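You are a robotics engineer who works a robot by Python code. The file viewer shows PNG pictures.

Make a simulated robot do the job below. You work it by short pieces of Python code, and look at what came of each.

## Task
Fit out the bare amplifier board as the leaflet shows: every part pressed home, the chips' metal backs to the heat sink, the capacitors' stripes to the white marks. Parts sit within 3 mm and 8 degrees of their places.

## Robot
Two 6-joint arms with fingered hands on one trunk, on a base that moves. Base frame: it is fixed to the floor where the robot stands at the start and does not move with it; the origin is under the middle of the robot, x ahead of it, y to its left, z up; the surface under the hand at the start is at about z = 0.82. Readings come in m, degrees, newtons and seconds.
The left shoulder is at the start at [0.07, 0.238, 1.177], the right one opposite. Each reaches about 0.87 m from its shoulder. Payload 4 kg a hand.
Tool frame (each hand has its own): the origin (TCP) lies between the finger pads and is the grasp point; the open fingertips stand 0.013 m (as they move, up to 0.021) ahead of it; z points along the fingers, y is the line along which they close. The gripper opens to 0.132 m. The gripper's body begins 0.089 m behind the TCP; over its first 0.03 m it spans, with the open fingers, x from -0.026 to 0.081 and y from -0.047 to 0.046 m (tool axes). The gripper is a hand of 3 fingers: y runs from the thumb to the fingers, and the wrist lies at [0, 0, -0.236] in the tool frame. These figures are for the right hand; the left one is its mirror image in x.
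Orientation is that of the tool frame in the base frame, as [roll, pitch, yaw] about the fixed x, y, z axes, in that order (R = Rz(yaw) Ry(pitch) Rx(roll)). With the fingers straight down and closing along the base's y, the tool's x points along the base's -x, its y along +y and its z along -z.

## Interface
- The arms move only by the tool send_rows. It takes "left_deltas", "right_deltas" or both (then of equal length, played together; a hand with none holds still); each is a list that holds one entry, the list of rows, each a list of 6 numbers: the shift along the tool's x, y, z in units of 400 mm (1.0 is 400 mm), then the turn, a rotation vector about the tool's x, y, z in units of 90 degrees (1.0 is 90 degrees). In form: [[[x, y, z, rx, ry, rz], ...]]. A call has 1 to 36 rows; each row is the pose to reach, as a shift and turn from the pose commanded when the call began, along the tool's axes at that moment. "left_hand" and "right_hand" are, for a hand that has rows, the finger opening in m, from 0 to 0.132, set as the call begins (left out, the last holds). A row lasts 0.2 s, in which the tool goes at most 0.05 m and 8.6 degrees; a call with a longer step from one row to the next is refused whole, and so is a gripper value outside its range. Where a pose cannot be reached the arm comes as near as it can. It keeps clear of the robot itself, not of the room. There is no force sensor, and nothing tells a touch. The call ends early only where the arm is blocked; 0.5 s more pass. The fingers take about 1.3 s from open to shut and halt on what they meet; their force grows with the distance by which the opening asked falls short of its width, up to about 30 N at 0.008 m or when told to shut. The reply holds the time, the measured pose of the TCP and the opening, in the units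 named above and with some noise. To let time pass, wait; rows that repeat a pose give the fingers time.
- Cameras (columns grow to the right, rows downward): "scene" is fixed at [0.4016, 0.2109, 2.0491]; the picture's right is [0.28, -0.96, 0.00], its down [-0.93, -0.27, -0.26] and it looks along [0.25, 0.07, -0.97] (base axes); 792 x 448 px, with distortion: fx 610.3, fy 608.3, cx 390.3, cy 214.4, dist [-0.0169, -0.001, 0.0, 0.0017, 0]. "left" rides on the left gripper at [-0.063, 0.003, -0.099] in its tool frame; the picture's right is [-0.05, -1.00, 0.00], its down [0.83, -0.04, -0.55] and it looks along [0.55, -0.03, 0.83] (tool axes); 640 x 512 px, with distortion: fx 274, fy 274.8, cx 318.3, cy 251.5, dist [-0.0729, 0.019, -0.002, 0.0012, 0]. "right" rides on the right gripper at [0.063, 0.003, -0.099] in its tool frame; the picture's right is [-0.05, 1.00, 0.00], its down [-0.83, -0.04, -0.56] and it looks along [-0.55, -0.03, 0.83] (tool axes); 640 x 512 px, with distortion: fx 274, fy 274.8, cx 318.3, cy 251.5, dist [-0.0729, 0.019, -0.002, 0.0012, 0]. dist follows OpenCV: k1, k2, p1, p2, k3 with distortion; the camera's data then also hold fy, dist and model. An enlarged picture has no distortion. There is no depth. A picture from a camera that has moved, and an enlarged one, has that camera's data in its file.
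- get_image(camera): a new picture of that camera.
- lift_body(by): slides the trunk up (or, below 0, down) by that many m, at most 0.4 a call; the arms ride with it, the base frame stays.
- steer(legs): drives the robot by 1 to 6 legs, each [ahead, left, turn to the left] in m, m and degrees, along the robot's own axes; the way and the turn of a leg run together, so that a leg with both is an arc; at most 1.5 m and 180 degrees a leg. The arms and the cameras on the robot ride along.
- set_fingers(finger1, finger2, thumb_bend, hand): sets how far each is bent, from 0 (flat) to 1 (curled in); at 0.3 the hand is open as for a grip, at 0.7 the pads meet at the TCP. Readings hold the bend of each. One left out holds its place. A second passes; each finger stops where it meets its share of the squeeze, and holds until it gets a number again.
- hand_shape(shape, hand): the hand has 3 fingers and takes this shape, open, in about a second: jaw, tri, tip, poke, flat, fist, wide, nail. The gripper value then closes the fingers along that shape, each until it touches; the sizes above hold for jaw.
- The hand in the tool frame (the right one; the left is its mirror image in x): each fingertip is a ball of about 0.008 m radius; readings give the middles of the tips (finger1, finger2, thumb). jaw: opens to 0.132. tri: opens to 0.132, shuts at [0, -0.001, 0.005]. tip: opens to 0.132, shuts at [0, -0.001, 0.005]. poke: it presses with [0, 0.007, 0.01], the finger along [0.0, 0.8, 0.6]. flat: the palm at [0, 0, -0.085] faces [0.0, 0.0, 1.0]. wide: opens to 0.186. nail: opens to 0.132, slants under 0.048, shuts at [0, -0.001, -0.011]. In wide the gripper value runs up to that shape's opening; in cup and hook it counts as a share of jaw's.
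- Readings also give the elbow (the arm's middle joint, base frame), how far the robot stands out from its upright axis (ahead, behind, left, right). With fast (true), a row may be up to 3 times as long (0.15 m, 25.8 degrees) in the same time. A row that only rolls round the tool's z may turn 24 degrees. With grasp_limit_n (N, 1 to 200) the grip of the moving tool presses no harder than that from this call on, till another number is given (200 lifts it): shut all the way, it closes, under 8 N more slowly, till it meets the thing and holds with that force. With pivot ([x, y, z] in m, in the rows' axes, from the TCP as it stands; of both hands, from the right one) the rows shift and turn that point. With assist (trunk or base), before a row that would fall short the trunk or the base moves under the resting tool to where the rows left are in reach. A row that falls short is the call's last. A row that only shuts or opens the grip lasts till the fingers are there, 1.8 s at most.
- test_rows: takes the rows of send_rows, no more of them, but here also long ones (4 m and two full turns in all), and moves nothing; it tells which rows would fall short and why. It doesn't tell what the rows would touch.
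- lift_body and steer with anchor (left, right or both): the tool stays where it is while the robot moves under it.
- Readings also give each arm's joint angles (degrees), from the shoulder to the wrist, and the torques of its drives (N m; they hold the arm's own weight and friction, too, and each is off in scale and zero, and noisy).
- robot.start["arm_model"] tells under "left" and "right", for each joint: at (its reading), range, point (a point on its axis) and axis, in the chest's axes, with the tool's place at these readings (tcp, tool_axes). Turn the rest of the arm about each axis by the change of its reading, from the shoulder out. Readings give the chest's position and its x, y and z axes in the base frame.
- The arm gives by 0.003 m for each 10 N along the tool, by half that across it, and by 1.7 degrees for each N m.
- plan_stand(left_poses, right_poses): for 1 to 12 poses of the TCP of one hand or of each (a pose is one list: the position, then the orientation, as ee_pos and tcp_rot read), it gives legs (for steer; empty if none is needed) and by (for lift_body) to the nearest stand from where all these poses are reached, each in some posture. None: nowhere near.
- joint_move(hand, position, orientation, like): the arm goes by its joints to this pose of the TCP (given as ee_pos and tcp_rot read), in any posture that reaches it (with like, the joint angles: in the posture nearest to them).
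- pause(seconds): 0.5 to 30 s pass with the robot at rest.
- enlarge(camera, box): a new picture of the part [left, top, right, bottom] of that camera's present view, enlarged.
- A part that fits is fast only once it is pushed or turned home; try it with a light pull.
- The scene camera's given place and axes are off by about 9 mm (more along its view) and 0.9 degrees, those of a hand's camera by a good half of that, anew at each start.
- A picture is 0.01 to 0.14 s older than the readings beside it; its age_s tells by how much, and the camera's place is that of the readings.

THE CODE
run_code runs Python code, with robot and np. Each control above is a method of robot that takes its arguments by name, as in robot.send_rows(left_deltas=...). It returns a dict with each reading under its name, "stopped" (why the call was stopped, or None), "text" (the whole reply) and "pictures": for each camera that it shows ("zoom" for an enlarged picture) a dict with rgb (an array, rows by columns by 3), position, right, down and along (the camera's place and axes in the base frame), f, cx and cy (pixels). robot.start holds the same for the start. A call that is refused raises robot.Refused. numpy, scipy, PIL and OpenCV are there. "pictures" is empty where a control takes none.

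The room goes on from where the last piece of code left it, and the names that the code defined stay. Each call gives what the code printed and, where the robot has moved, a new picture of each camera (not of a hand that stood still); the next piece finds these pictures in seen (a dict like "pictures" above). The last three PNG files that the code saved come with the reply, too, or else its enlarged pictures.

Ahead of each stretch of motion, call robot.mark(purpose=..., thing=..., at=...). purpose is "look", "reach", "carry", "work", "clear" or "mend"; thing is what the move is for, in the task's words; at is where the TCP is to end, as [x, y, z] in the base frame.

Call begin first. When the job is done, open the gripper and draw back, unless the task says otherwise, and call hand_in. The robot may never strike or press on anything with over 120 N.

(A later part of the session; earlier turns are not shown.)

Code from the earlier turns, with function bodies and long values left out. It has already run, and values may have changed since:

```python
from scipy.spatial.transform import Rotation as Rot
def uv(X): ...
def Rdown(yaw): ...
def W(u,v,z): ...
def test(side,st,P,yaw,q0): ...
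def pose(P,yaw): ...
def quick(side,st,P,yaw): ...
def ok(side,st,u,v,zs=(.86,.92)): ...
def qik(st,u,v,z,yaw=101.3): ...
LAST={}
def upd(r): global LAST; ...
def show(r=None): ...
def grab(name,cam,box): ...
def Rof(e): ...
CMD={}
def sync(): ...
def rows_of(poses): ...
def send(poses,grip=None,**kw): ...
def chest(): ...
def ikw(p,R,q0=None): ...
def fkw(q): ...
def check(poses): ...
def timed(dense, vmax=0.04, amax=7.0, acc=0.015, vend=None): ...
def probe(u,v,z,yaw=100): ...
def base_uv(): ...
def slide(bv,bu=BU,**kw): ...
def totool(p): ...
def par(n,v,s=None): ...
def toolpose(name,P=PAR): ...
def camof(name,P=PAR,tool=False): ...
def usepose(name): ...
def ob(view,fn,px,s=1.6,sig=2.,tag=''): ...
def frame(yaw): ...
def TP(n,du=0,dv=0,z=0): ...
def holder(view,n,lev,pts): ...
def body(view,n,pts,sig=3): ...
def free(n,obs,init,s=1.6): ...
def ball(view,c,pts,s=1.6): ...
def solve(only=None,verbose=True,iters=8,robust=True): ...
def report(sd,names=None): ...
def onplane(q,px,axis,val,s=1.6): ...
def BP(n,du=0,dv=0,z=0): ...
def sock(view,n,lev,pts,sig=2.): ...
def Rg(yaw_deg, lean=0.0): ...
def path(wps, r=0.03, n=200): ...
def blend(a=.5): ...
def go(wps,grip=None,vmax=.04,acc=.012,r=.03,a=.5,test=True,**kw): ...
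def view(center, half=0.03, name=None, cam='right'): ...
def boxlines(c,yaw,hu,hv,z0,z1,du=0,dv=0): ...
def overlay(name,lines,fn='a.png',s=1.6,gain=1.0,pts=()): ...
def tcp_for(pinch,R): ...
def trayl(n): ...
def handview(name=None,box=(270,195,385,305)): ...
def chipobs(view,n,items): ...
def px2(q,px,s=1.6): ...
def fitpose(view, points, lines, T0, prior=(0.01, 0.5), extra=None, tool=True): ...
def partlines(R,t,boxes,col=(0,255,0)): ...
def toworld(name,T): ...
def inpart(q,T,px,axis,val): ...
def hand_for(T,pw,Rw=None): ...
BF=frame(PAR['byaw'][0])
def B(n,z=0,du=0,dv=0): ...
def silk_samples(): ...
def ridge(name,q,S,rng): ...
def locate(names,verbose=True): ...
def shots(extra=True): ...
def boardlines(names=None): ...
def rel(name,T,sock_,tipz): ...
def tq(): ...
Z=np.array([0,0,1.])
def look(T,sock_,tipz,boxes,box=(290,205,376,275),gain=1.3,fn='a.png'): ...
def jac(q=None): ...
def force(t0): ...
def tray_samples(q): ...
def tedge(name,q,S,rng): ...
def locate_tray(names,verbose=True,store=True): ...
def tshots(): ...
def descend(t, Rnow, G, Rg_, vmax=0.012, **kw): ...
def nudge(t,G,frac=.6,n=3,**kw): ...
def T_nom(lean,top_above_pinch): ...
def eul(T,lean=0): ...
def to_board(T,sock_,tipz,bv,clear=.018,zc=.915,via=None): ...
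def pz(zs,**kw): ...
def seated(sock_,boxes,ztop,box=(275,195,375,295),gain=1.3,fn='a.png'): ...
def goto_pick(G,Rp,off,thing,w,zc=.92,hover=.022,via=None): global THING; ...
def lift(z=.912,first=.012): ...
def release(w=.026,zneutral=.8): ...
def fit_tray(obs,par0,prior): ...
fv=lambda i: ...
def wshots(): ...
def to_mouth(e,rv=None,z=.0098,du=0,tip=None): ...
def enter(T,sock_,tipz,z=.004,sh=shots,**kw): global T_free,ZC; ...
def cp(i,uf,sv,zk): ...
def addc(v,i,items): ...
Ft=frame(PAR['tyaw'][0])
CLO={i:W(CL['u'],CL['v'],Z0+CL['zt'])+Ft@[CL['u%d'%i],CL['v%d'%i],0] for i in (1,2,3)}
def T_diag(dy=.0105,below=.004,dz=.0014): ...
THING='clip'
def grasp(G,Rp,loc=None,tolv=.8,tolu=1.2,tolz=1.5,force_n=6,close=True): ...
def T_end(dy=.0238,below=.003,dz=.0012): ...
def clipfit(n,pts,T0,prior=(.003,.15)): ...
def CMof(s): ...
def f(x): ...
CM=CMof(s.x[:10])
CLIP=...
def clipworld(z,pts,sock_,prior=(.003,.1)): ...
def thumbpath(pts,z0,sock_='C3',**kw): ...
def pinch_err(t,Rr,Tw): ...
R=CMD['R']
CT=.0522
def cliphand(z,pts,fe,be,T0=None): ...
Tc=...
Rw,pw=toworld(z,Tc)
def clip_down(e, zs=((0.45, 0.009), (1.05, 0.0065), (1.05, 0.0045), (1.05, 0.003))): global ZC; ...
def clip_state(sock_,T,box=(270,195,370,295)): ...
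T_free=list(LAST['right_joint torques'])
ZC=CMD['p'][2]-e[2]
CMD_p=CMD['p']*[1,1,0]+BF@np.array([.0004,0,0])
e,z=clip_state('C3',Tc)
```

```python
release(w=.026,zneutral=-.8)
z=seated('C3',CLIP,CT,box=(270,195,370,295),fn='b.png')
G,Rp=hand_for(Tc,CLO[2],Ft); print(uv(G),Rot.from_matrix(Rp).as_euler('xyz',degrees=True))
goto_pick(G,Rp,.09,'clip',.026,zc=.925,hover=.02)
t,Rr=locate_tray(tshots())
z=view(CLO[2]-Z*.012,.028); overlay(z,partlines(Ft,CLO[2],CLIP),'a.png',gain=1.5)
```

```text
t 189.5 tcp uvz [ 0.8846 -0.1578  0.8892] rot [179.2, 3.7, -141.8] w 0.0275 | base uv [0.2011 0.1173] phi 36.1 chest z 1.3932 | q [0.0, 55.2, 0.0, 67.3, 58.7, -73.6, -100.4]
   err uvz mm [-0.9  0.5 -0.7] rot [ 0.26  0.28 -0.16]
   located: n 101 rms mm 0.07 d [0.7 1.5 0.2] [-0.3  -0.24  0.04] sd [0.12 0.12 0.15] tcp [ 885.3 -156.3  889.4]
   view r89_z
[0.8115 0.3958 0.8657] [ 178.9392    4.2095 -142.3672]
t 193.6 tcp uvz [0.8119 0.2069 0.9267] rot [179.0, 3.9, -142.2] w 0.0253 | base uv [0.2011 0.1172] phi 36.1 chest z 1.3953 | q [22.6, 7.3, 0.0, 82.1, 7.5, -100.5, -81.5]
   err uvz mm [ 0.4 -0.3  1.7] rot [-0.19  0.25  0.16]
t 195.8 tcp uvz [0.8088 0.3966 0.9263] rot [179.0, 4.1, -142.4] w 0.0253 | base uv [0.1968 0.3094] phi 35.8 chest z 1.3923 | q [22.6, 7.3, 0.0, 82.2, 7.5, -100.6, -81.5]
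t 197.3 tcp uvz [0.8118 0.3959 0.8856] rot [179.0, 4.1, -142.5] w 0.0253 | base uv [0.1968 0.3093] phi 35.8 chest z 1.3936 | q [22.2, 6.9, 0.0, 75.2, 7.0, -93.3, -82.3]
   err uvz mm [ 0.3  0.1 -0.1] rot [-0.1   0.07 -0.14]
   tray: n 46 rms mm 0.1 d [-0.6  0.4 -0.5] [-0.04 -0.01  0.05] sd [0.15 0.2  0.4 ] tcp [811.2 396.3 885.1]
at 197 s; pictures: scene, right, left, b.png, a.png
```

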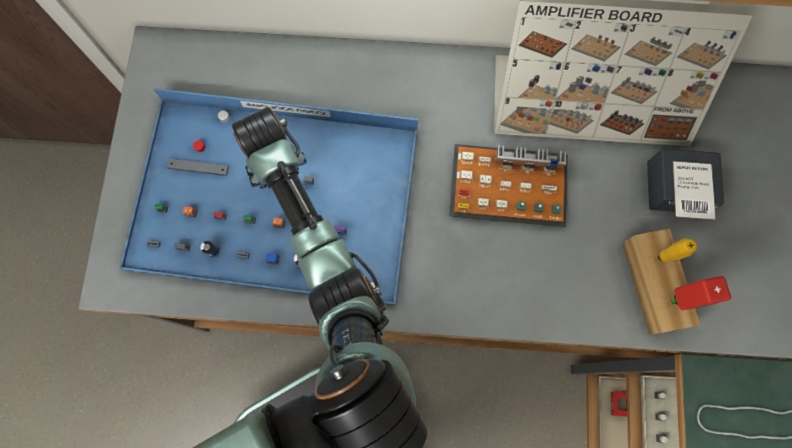

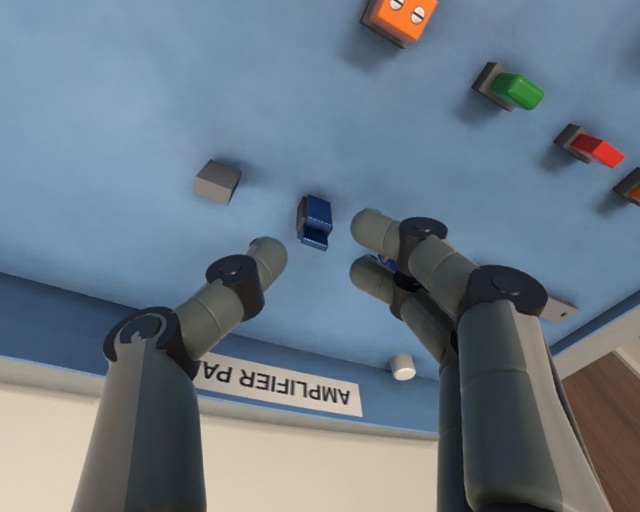

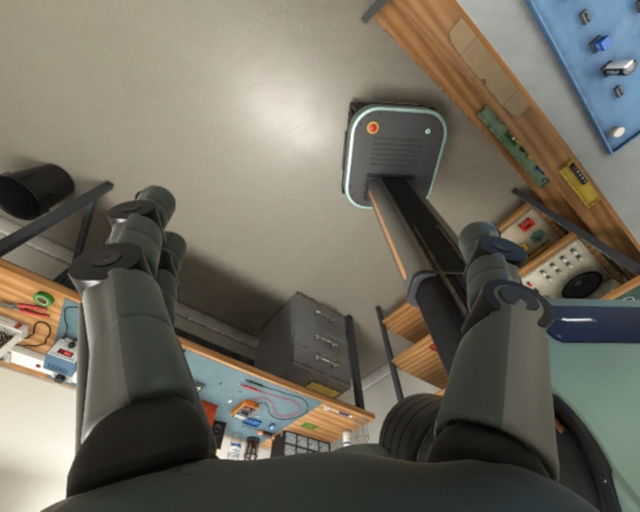

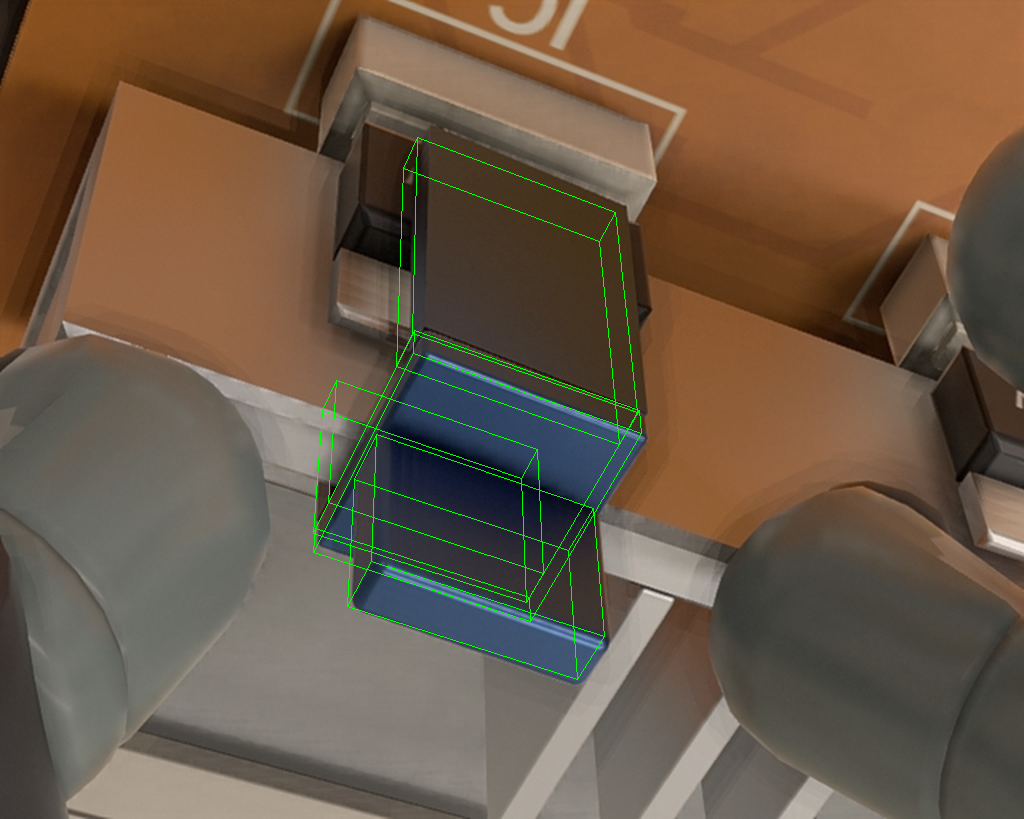

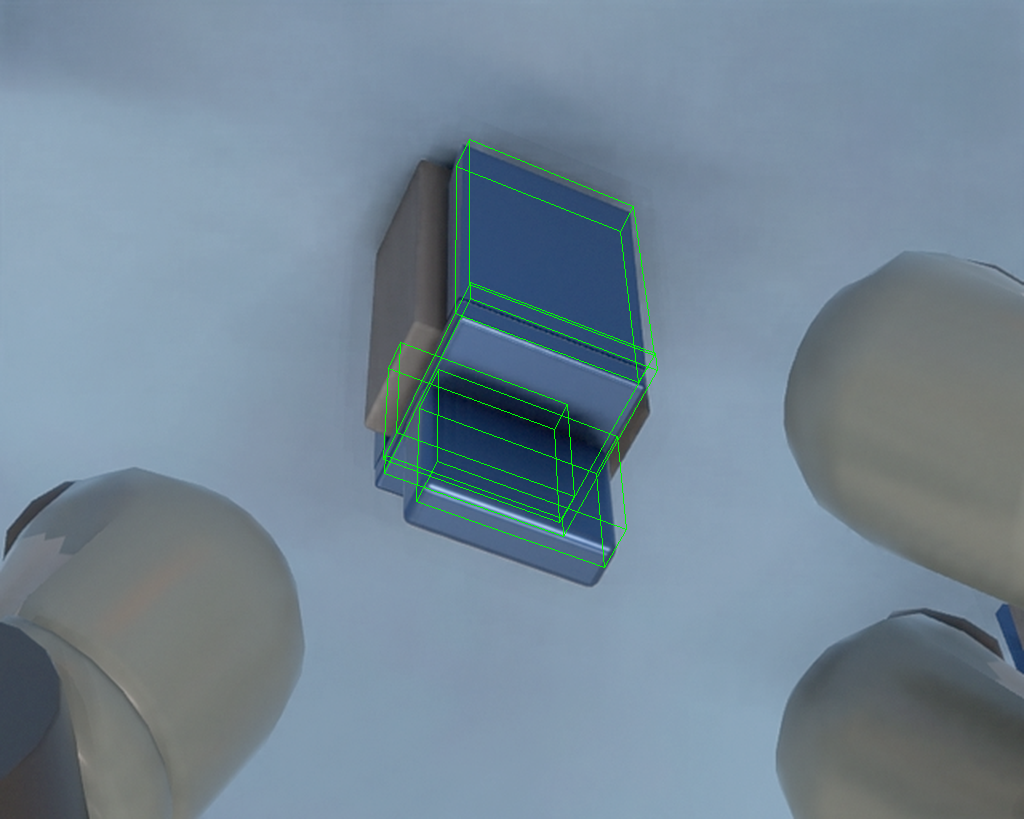

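```python
def cliptray(z,pts,C0,sz=.0005):
    T=fitpose(z,[(CM[k],px) for k,px in pts.items()],[],(Ft,C0),prior=(.003,.05),tool=False,extra=lambda R,t:[(t[2]-C0[2])/sz])
    print('top rel',(Ft.T@(T[1]-C0)*1000).round(1),'rot',np.degrees(Rot.from_matrix(Ft.T@T[0]).as_rotvec()).round(1)); return T
Tw=cliptray(z,{'t--':(426,483),'t-+':(616,550),'t+-':(402,521),'t++':(594,588),'p--':(459,319),'p-+':(645,387),'p+-':(375,486),'f-':(466,146),'f+':(629,213)},CLO[2])
G,Rp=hand_for(Tc,Tw[1],Ft); t,Rr=toolpose(z); d=G-t; p=CMD['p'].copy(); R=CMD['R']
go([(p+d*[1,1,.35],R),(p+d,R)],vmax=.009,acc=.003,a=0,r=.004,test=False)
names=tshots(); t,Rr=locate_tray(names); print('off',(uv(t-G)*1000).round(1))
z=names[0][:-1]+'z'; grab(z,'right',[270,195,370,295]); overlay(z,partlines(*toworld(z,Tc),CLIP)+partlines(*Tw,CLIP[:2],(255,0,255)),'a.png',gain=1.5)
```

```text
res [-0.5 -0.  -1.1 -0.6  1.2  0.7 -1.4 -0.8  0.6 -0.4  1.4  0.6  0.5  0.3 -1.   0.3  0.3 -0.2  0.5  0.   0.1 -0.1  0.8  0.1  0.6]
t mm [726.2 550.3 863.7] sd [0.2 0.2 0.4] rot sd [0.3 0.3 0.4]
top rel [ 1.6 -0.2  0.3] rot [0.  2.3 0.3]
t 198.6 tcp uvz [0.8119 0.3935 0.8644] rot [179.0, 4.0, -142.4] w 0.0253 | base uv [0.1968 0.3093] phi 35.8 chest z 1.3936 | q [22.3, 6.7, 0.0, 71.4, 6.8, -89.7, -82.7]
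   err uvz mm [-0.9 -1.9 -1.7] rot [-0.15  0.16 -0.04]
   tray: n 28 rms mm 0.1 d [0.8 2.6 1.4] [ 0.01  0.   -0.05] sd [0.17 0.33 0.58] tcp [812.7 396.1 865.8]
off [-0.4  0.5 -0.2]
at 199 s; pictures: scene, right, a.png
```

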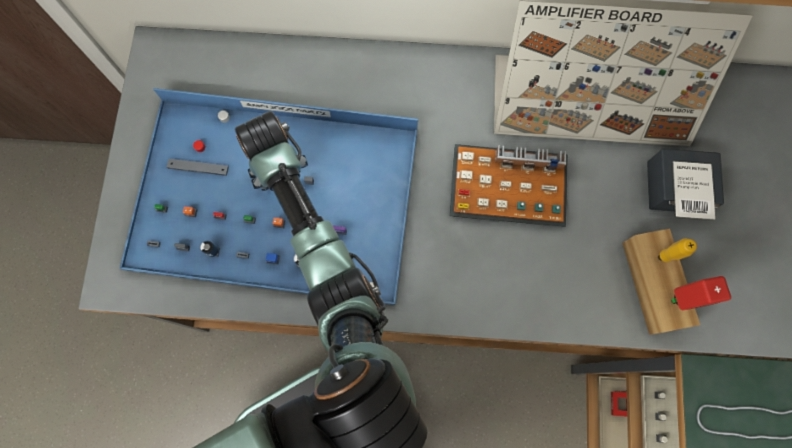

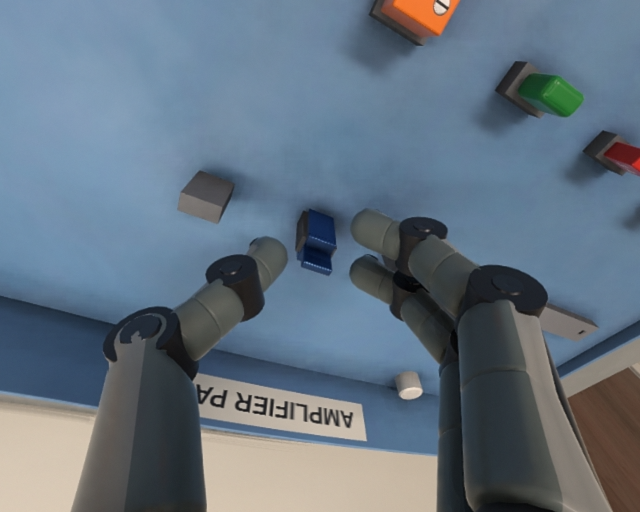

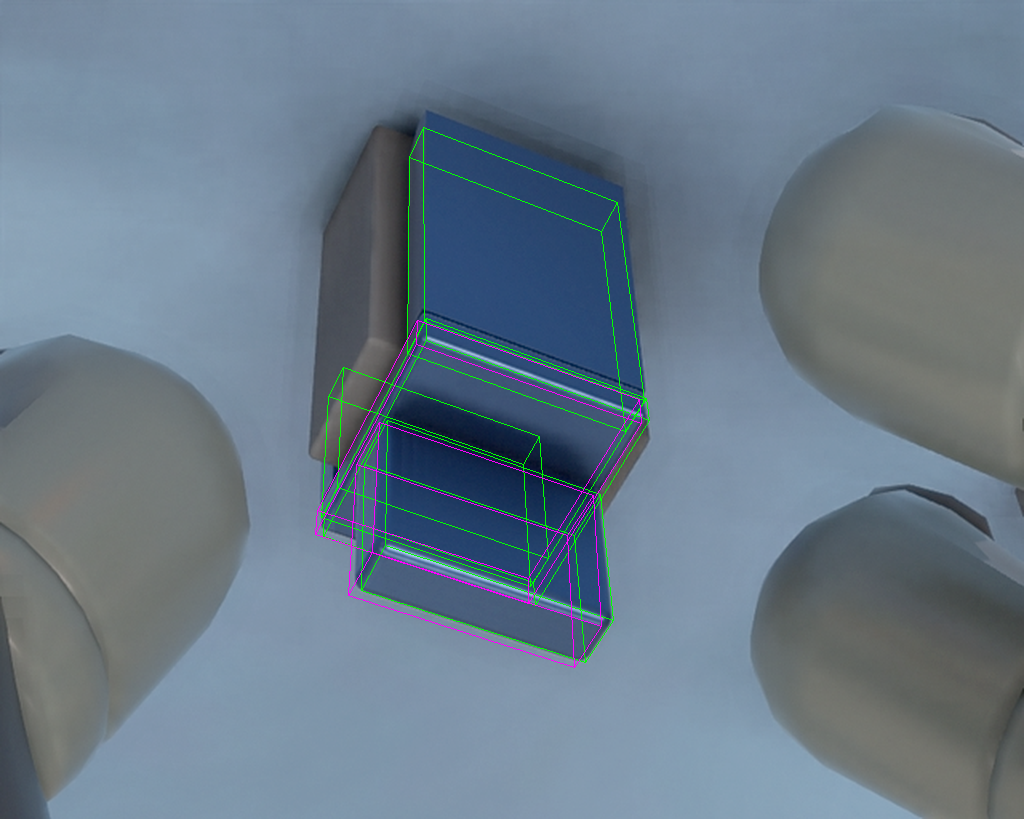

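```python
upd(robot.set_fingers(finger2=.697,thumb_bend=.688,hand='right')); show(); tq(); print(LAST['right_bend'])
z=handview(box=(270,195,370,295)); overlay(z,partlines(*toworld(z,Tc),CLIP),'a.png',gain=1.5)
```

```text
t 199.9 tcp uvz [0.8118 0.3935 0.8645] rot [179.0, 4.0, -142.4] w 0.0224 | base uv [0.1968 0.3093] phi 35.8 chest z 1.3936 | q [22.3, 6.7, 0.0, 71.5, 6.8, -89.7, -82.7]
   torques [11.86, 1.15, -0.33, 5.59, -0.07, -0.05, 0.06] tips [[0.0114, 0.021, 0.006], [-0.0122, 0.0108, 0.0056], [-0.0006, -0.0138, 0.0039]]
[0.62, 0.68, 0.67]
at 200 s; pictures: scene, right, a.png
```

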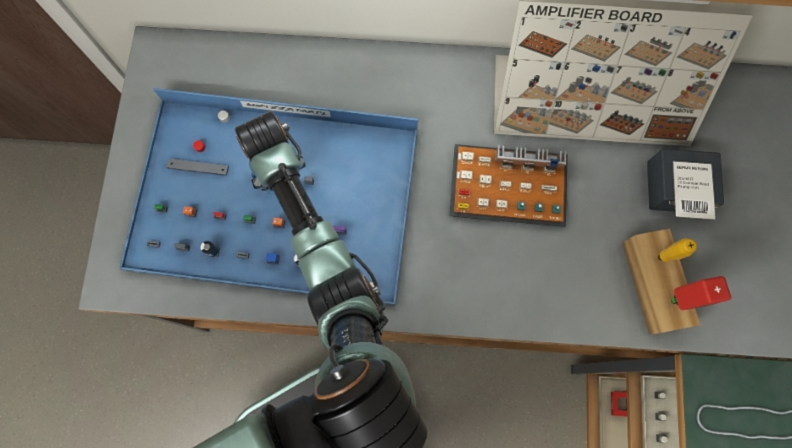

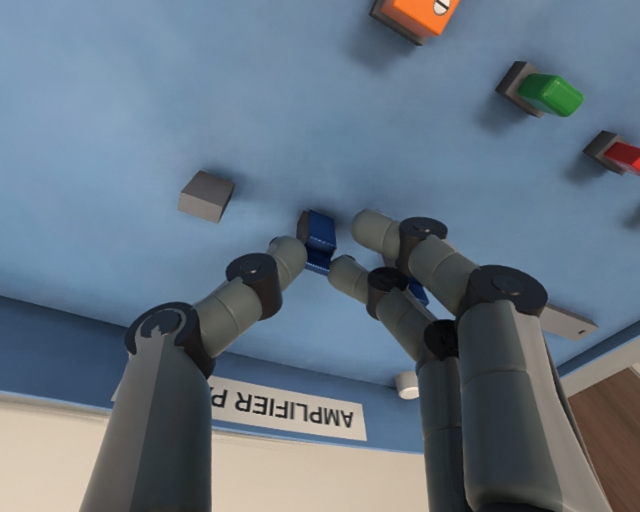

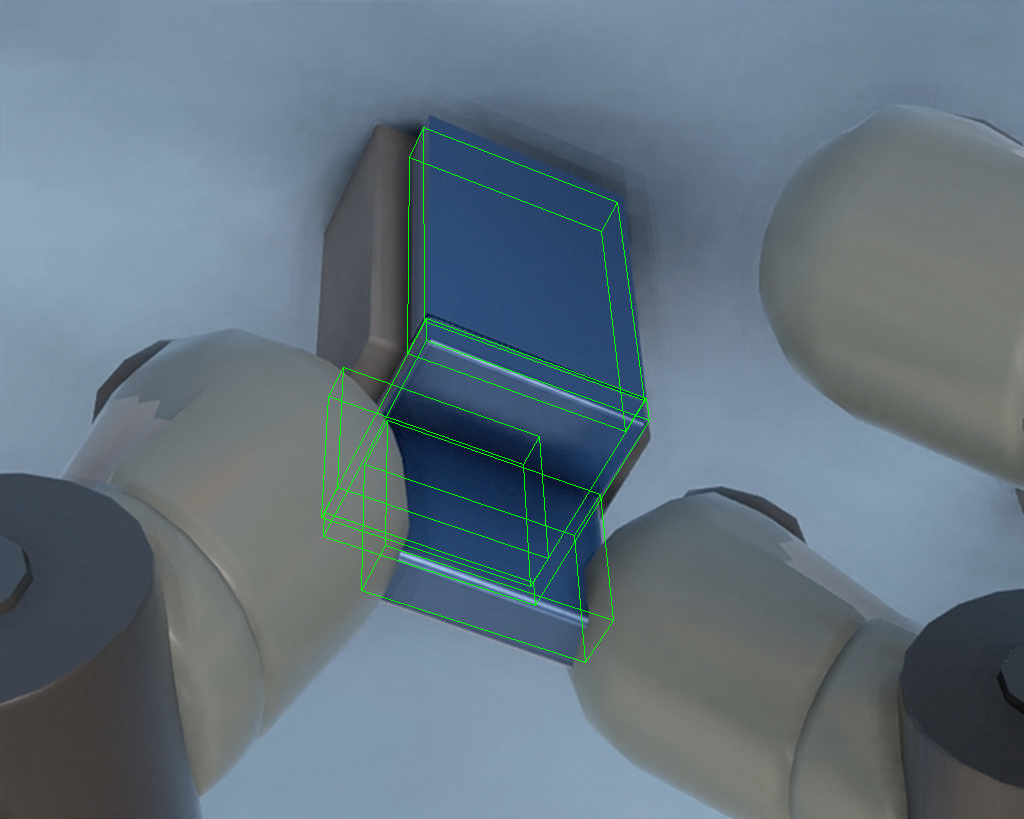

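```python
lift(.93)
z=handview(box=(270,195,370,295)); overlay(z,partlines(*toworld(z,Tc),CLIP),'b.png',gain=1.5)
w=np.array(LAST['right_fingertips']); 
if w[1][1]-w[2][1]>.021:
    to_board(Tc,'C2',-.0352,.16,clear=.032,zc=.93)
    e,z=clip_state('C2',Tc)
```

```text
t 201.8 tcp uvz [0.8116 0.396  0.9323] rot [179.0, 4.0, -142.4] w 0.0209 | base uv [0.1968 0.3093] phi 35.8 chest z 1.3936 | q [23.2, 7.7, 0.0, 82.1, 7.8, -101.1, -81.6]
   err uvz mm [-1.1  0.6  2.3] rot [-0.15  0.16 -0.04]
   torques [11.66, 0.8, -0.28, 5.6, -0.13, -0.07, 0.07] tips [[0.0114, 0.021, 0.006], [-0.0115, 0.0123, 0.0056], [-0.0005, -0.0119, 0.0038]]
t 203.8 tcp uvz [0.8133 0.2433 0.9303] rot [178.9, 4.0, -142.4] w 0.0208 | base uv [0.1939 0.1581] phi 36.0 chest z 1.3938 | q [23.2, 7.7, 0.0, 81.9, 7.8, -101.0, -81.6]
t 207.9 tcp uvz [ 0.8853 -0.1103  0.916 ] rot [179.0, 4.3, -140.9] w 0.0205 | base uv [0.194  0.1582] phi 36.0 chest z 1.3933 | q [-1.4, 58.5, 0.0, 71.9, 61.8, -75.1, -98.2]
   err uvz mm [0.3 1.9 1.7] rot [-0.01 -0.11  0.01]
   located: n 219 rms mm 0.11 d [-0.5  0.7  1. ] [-0.22 -0.32 -0.03] sd [0.11 0.09 0.1 ] tcp [ 884.8 -109.6  917. ]
   top rel home (by the hand) [-0.2  2.6 25.8] [-0.2 -0.4 -0. ]
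   torques [6.15, 13.74, -0.3, 2.7, -0.14, -0.1, 0.1] tips [[0.0114, 0.021, 0.006], [-0.0115, 0.0123, 0.0056], [-0.0005, -0.0119, 0.0038]]
at 208 s; pictures: scene, right, left, b.png, a.png
```

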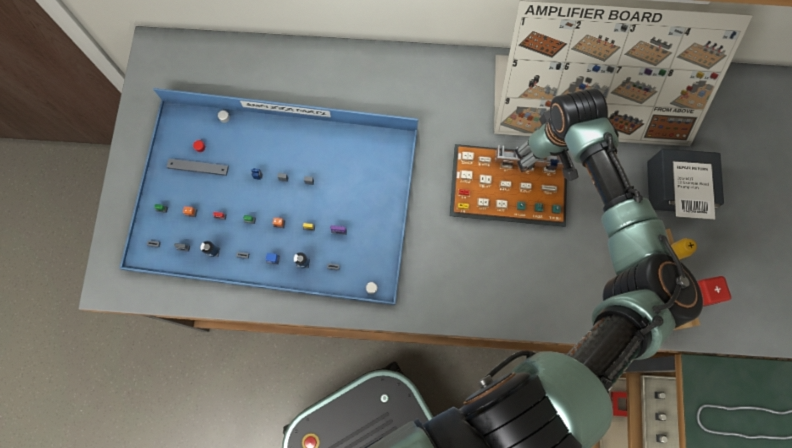

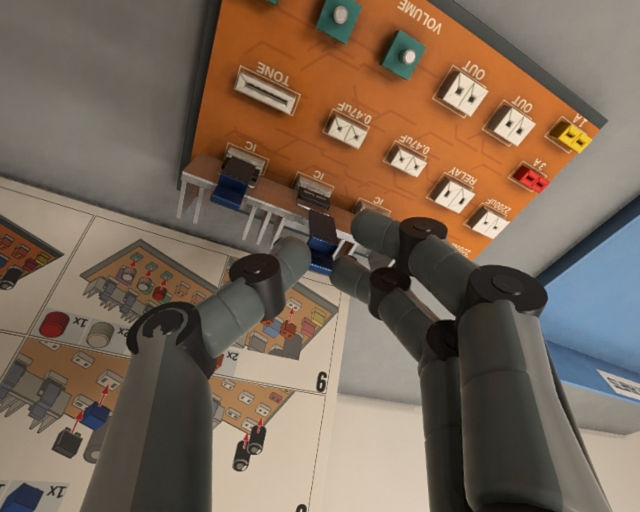

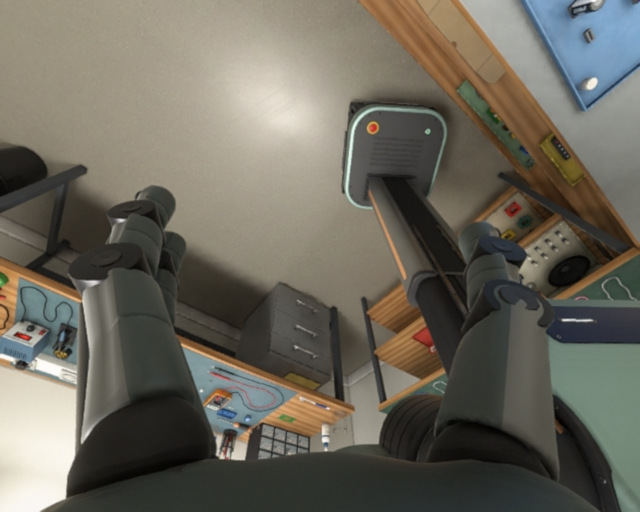

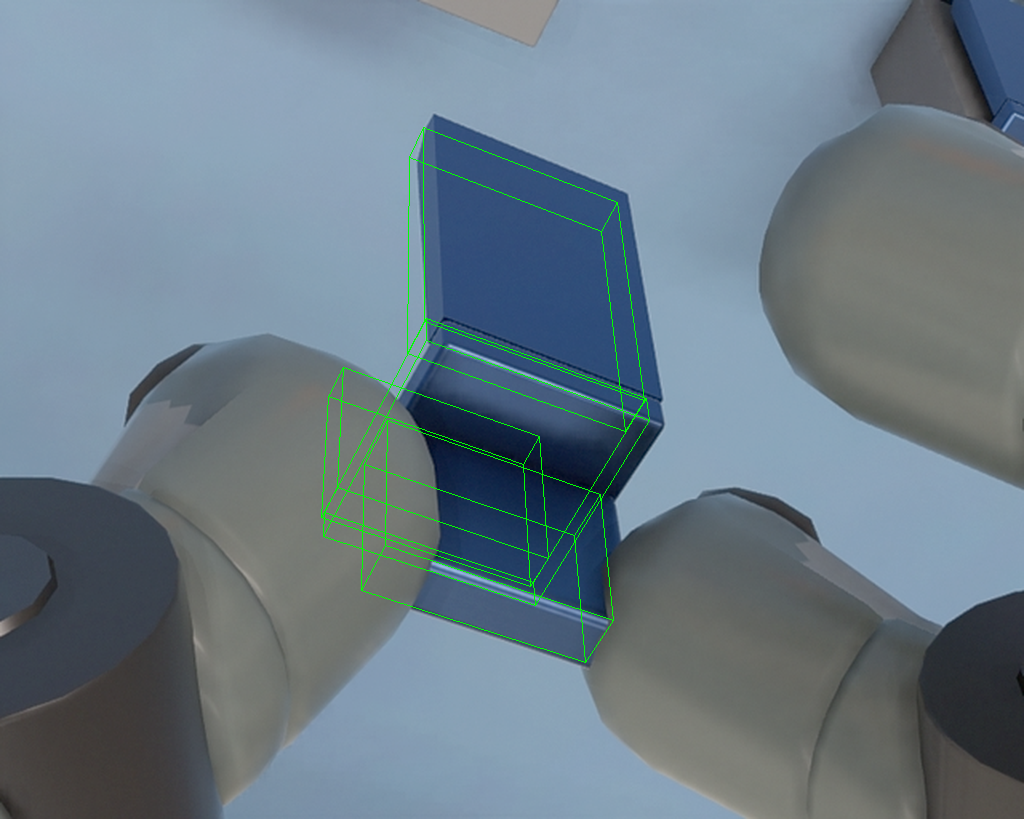

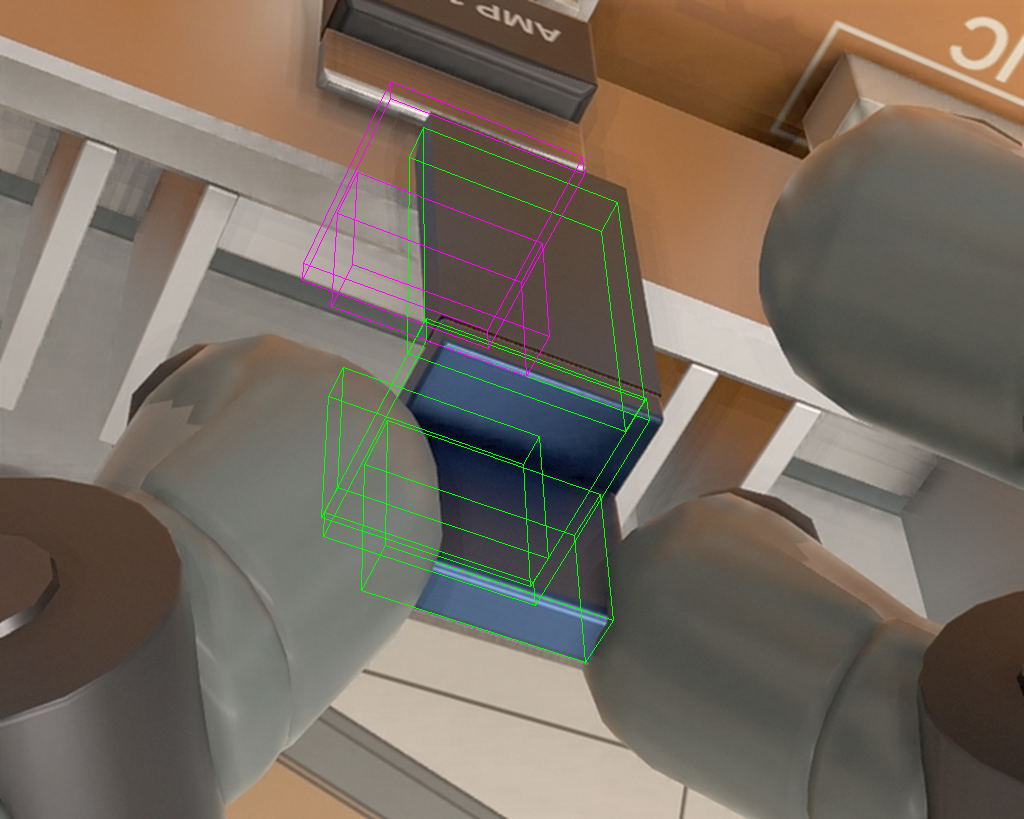

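```python
Tc2=cliphand(z,{'p--':(443,342),'p-+':(662,420),'f-':(431,113),'f+':(626,190),'l-':(442,317)},[(435,563),(608,620)],[(415,608),(588,665)],T0=Tc)
Rw,pw=toworld(z,Tc2); e=BF.T@(pw-B('C2',CT)); rv=Rot.from_matrix(BF.T@Rw).as_rotvec(); print((e*1000).round(1),np.degrees(rv).round(1))
def clip_in(T,sock_,z0,levels=((.0013,.018),(.0013,.012))):
    # bring the held clip upright to (du,height over home) in turn
    t,Rr=toolpose(z0); p=CMD['p']; R=CMD['R']; wps=[]
    for du,h in levels:
        ph,Rh=hand_for(T,B(sock_,CT+h,du,0),BF); wps.append((p+ph-t,Rh@Rr.T@R))
    robot.mark(purpose='carry',thing=THING,at=list(wps[-1][0])); go(wps,vmax=.008,acc=.003,a=0,r=.004,test=False)
clip_in(Tc2,'C2',z)
e,z=clip_state('C2',Tc2)
```

```text
res [-0.7  0.1  1.1  1.5  0.2 -0.2 -0.3 -0.1 -0.6 -0.1  0.5  0.5 -0.2  0.4  0.1  0.2 -0.3  0.1  0.3  0.1 -0.7  0.9]
t mm [-6.3 -0.7  1.7] sd [0.4 0.1 0.5] rot sd [0.3 0.3 0.5]
tips in clip [array([-25.6,  10.8,  -5.7]), array([-1.5, 14.1, -2.9]), array([  0.6, -12.4,  -3. ])] turn [-1.8  5.1 -2.1]
[-1.   3.1 26.8] [-1.8  1.4 -1.3]
t 209.3 tcp uvz [ 0.887  -0.1148  0.8992] rot [178.0, 6.4, -139.6] w 0.0205 | base uv [0.194  0.1582] phi 36.0 chest z 1.3933 | q [-1.7, 57.3, 0.0, 68.8, 62.9, -71.2, -102.4]
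   err uvz mm [-0.4  0.6 -0. ] rot [ 0.11 -0.07  0.13]
   located: n 186 rms mm 0.1 d [0.3 1.3 0.8] [-0.24 -0.33 -0.22] sd [0.11 0.07 0.1 ] tcp [ 887.3 -113.5  900. ]
   top rel home (by the hand) [ 1.4 -0.7 10.1] [ 0.1  0.  -0. ]
   torques [5.38, 13.75, -0.38, 2.9, 0.02, 0.06, 0.11] tips [[0.0114, 0.021, 0.006], [-0.0115, 0.0123, 0.0056], [-0.0005, -0.0119, 0.0038]]
at 209 s; pictures: scene, right, a.png
```

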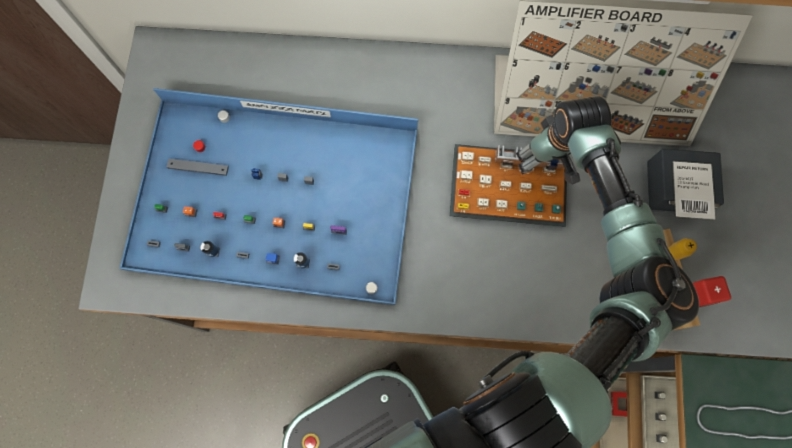

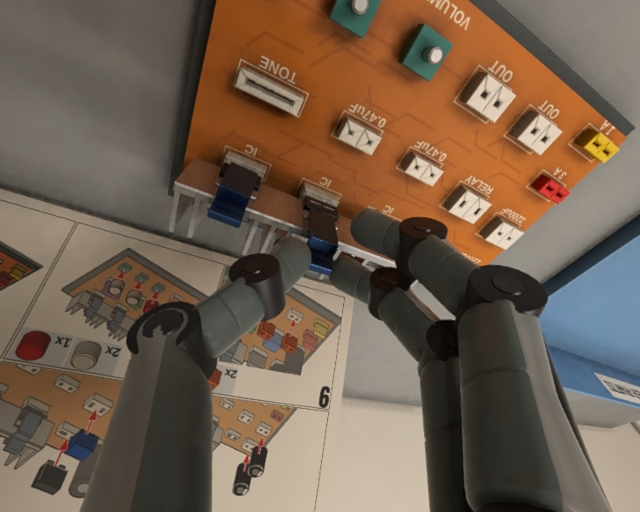

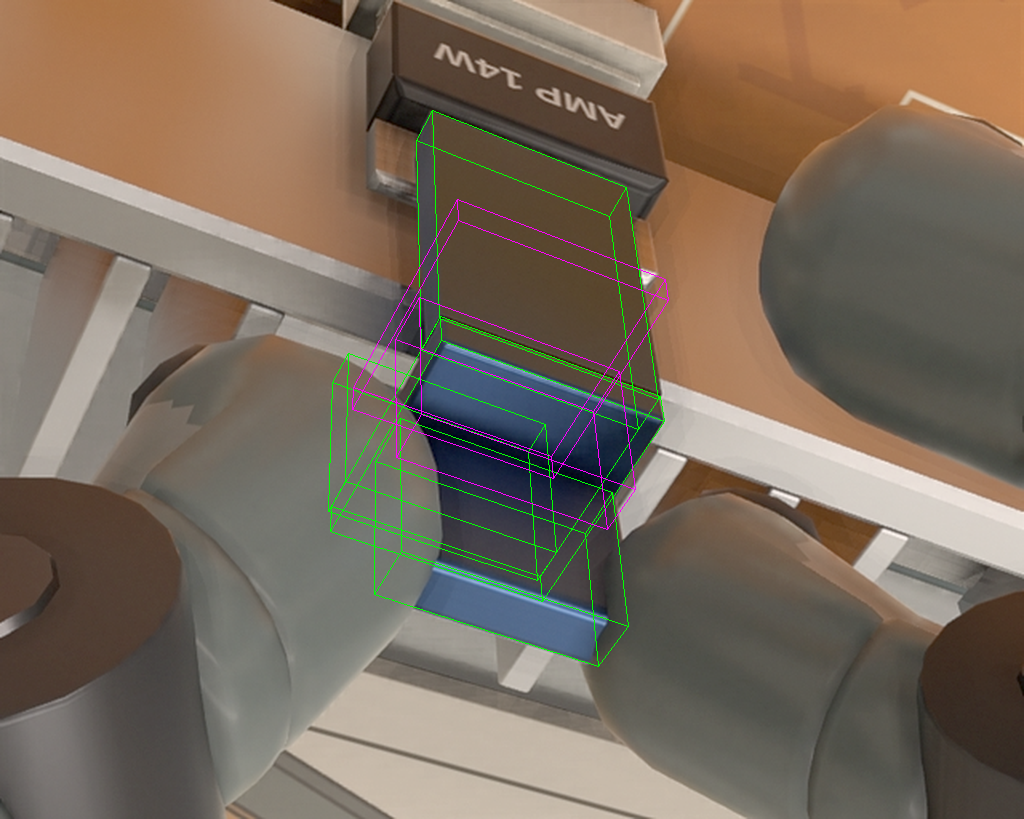

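```python
clip_down(e,zs=((.55,.0088),(1.15,.007),(1.15,.005),(1.15,.003)))
e,z=clip_state('C2',Tc2); T_free=list(LAST['right_joint torques'])
```

```text
t 210.3 tcp uvz [ 0.8866 -0.1139  0.8937] rot [178.1, 6.3, -139.6] w 0.0205 | base uv [0.194  0.1582] phi 36.0 chest z 1.3933 | q [-1.4, 56.4, 0.0, 68.0, 62.2, -70.9, -103.1]
   err uvz mm [0.8 0.9 1.6] rot [-0.03 -0.03  0.12]
   located: n 168 rms mm 0.09 d [-0.4  0.3 -0.1] [-0.09 -0.32 -0.15] sd [0.11 0.07 0.09] tcp [ 886.2 -113.6  893.6]
   top rel home (by the hand) [ 0.3 -0.8  3.6] [0.1 0.1 0. ]
   torques [5.97, 12.97, -0.36, 2.57, -0.12, -0.07, 0.08] tips [[0.0114, 0.021, 0.006], [-0.0115, 0.0123, 0.0056], [-0.0005, -0.0119, 0.0038]]
at 210 s; pictures: scene, right, a.png
```

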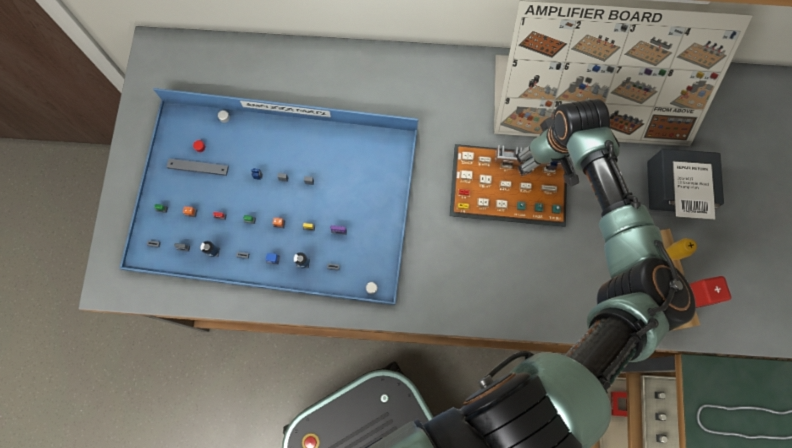

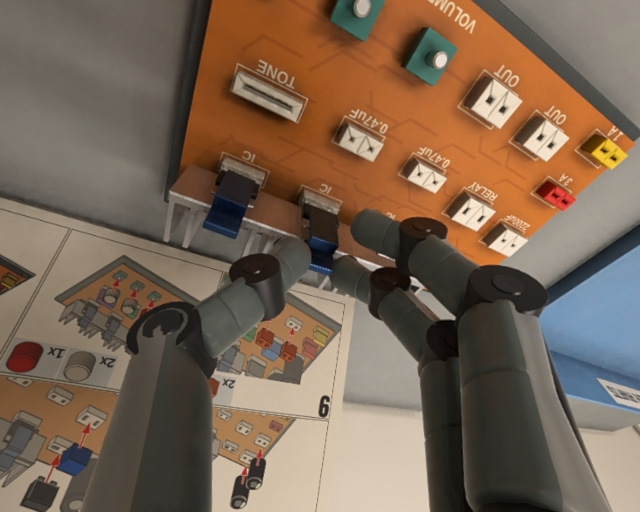

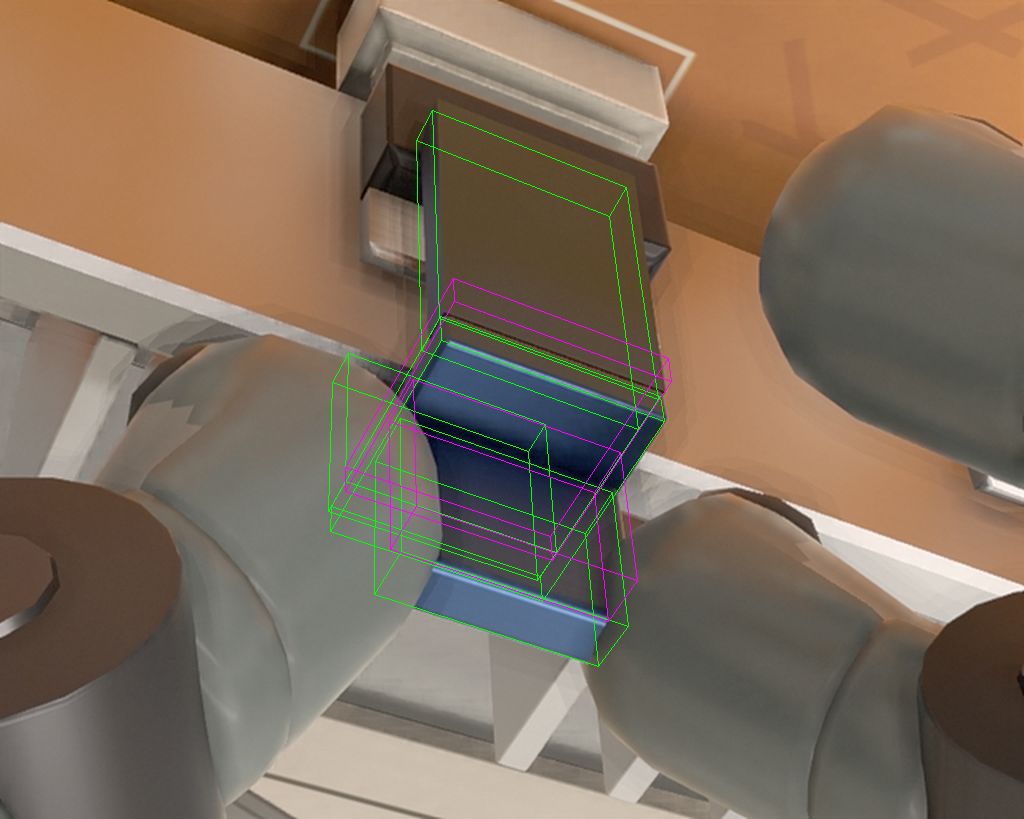

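```python
ZC=CMD['p'][2]-e[2]; R=CMD['R']; CMD_p=CMD['p']*[1,1,0]+BF@np.array([-.0004,.0007,0])
send([(CMD_p+Z*(ZC+h/1000),R) for h in (2.6,1.3,0,-1.2,-2.4,-3.6,-3.6)]); force(T_free)
e,z=clip_state('C2',Tc2)
```

```text
t 212.2 tcp uvz [ 0.8856 -0.1134  0.8883] rot [178.3, 6.5, -139.7] w 0.0222 | base uv [0.194  0.1582] phi 36.0 chest z 1.3936 | q [-1.3, 55.8, 0.0, 67.9, 61.4, -70.6, -102.9]
   err uvz mm [0.3 0.6 3.4] rot [-0.11 -0.3   0.  ]
   hand pushes with uvz N [-0.8  1.  -5.2]
   located: n 172 rms mm 0.09 d [-1.1  1.6  1.4] [-0.17 -0.26 -0.09] sd [0.1  0.06 0.09] tcp [ 884.5 -111.8  889.7]
   top rel home (by the hand) [-1.3  1.  -0.2] [-0.1 -0.1 -0. ]
   torques [3.47, 10.73, -0.41, 2.23, 0.12, -0.21, 0.09] tips [[0.0114, 0.021, 0.006], [-0.0124, 0.0109, 0.0072], [-0.0002, -0.0137, 0.0049]]
at 212 s; pictures: scene, right, a.png
```

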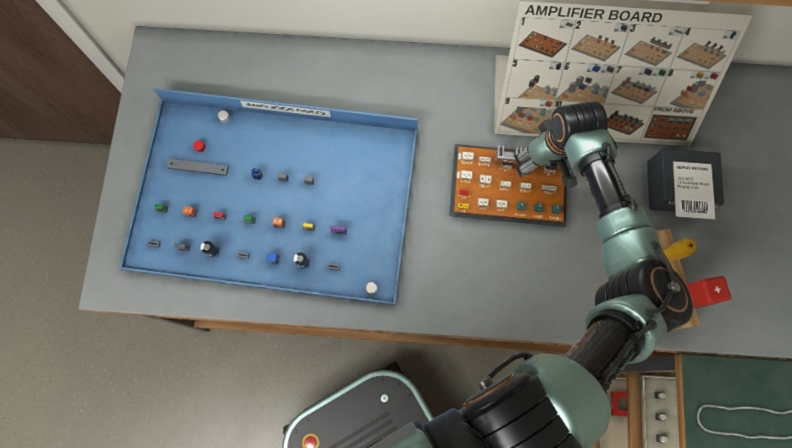

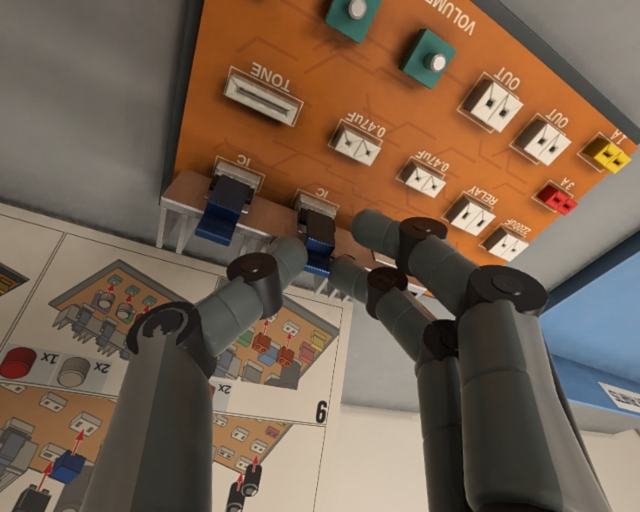

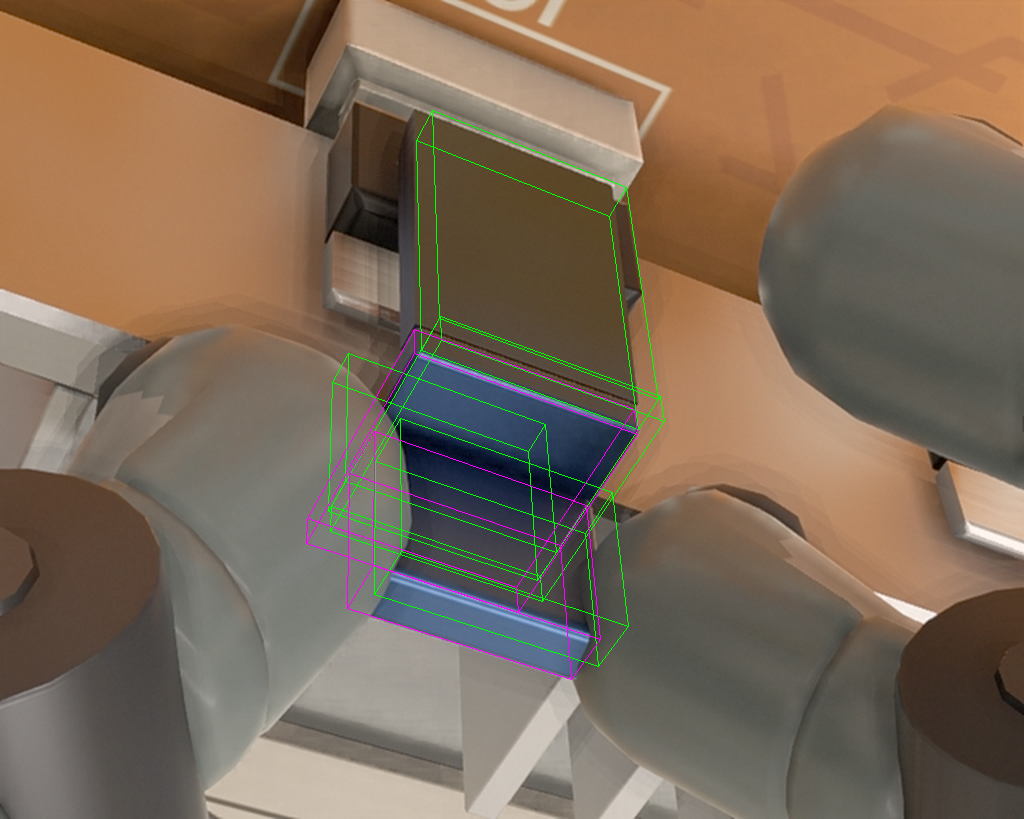

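```python
pz([-2,-.5,1,2.2,2.8])
e,z=clip_state('C2',Tc2)
```

```text
t 213.7 tcp uvz [ 0.8858 -0.1134  0.89  ] rot [178.2, 6.3, -139.8] w 0.0214 | base uv [0.194  0.1582] phi 36.0 chest z 1.3935 | q [-1.2, 56.0, 0.0, 67.9, 61.8, -70.9, -102.9]
   err uvz mm [ 0.4  0.7 -1.3] rot [-0.12 -0.08 -0.09]
   hand pushes with uvz N [0.7 1.  3.5]
   located: n 172 rms mm 0.09 d [-0.1  0.9  1. ] [-0.05 -0.15 -0.01] sd [0.09 0.06 0.09] tcp [ 885.6 -112.5  891. ]
   top rel home (by the hand) [-0.3  0.4  1.1] [ 0.1  0.2 -0.1]
   torques [6.86, 14.5, -0.38, 3.84, 0.17, 0.34, 0.09] tips [[0.0114, 0.021, 0.006], [-0.0124, 0.0109, 0.0072], [-0.0001, -0.0136, 0.0034]]
at 214 s; pictures: scene, a.png
```

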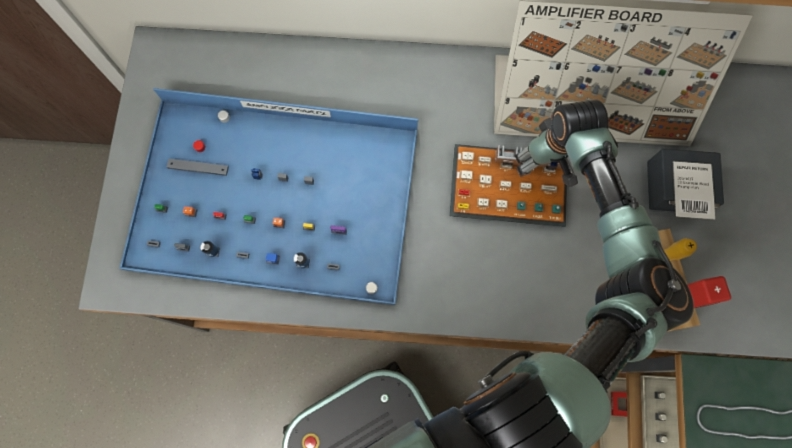

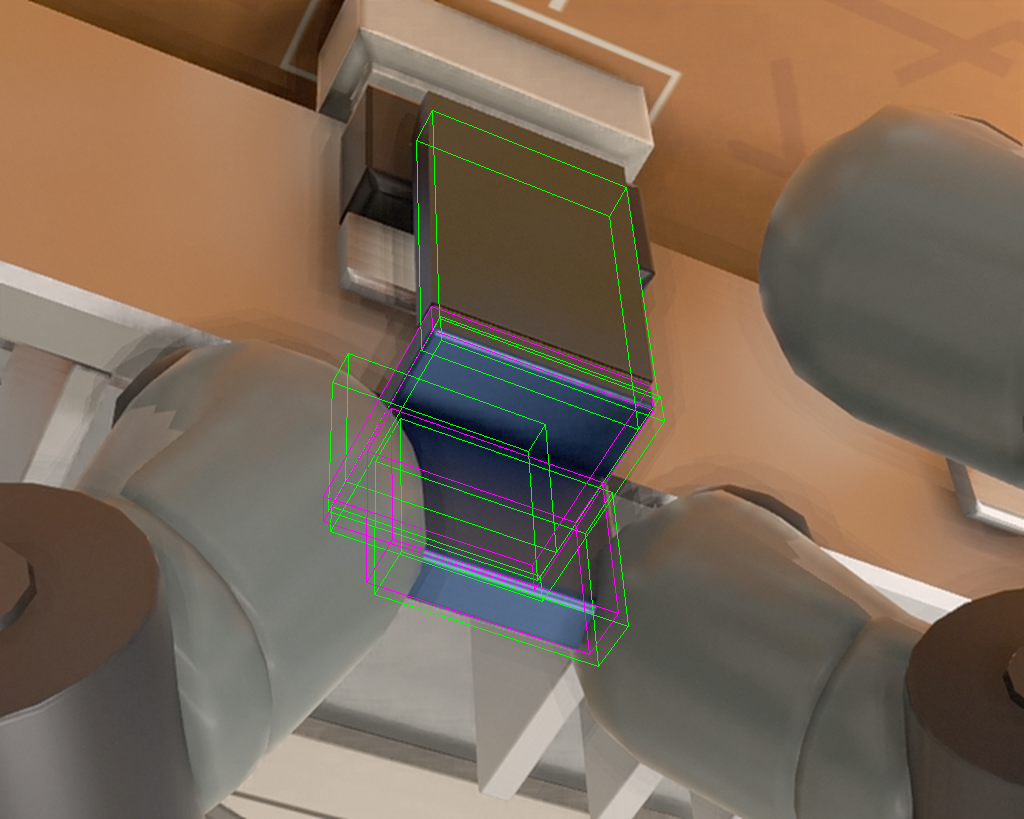

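```python
release(w=.026,zneutral=.6)
z=seated('C2',CLIP,CT,box=(270,195,370,295),fn='b.png')
C1o=CLO[1]+Ft@np.array([.001,0,.0002])
G,Rp=hand_for(Tc,C1o,Ft)
goto_pick(G,Rp,.09,'clip',.026,zc=.925,hover=.02)
t,Rr=locate_tray(tshots())
z=view(CLO[1]-Z*.012,.028); overlay(z,partlines(Ft,C1o,CLIP),'a.png',gain=1.5)
```

```text
t 214.7 tcp uvz [ 0.8861 -0.1129  0.8896] rot [178.1, 6.4, -139.7] w 0.0267 | base uv [0.194  0.1582] phi 36.0 chest z 1.3936 | q [-1.1, 55.9, 0.0, 67.8, 61.7, -70.8, -103.1]
   err uvz mm [0.7 1.2 0.5] rot [ 0.02 -0.12  0.02]
   located: n 169 rms mm 0.09 d [-0.1  0.9  1. ] [-0.17 -0.24 -0.09] sd [0.1  0.07 0.09] tcp [ 886.  -112.   890.6]
   view r100_z
t 218.8 tcp uvz [0.8164 0.2479 0.925 ] rot [178.8, 4.2, -142.3] w 0.0263 | base uv [0.194  0.1582] phi 36.0 chest z 1.3939 | q [23.7, 7.4, 0.0, 80.1, 7.6, -99.5, -81.9]
   err uvz mm [ 2.3 -0.2  0. ] rot [0.12 0.07 0.08]
t 221.0 tcp uvz [0.8219 0.455  0.9259] rot [178.8, 4.2, -142.1] w 0.0263 | base uv [0.1995 0.3602] phi 36.1 chest z 1.3931 | q [23.8, 7.4, 0.0, 80.1, 7.6, -99.5, -81.9]
t 222.5 tcp uvz [0.8152 0.4503 0.8858] rot [178.8, 4.2, -142.2] w 0.0263 | base uv [0.1995 0.3601] phi 36.1 chest z 1.3932 | q [21.6, 6.9, 0.0, 76.2, 7.1, -93.4, -82.3]
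   err uvz mm [ 1.1 -0.2 -0.1] rot [0.12 0.07 0.18]
   tray: n 39 rms mm 0.16 d [-0.5  1.4 -0.4] [ 0.01 -0.01 -0.04] sd [0.16 0.23 0.4 ] tcp [814.8 451.7 885.4]
at 223 s; pictures: scene, right, left, b.png, a.png
```

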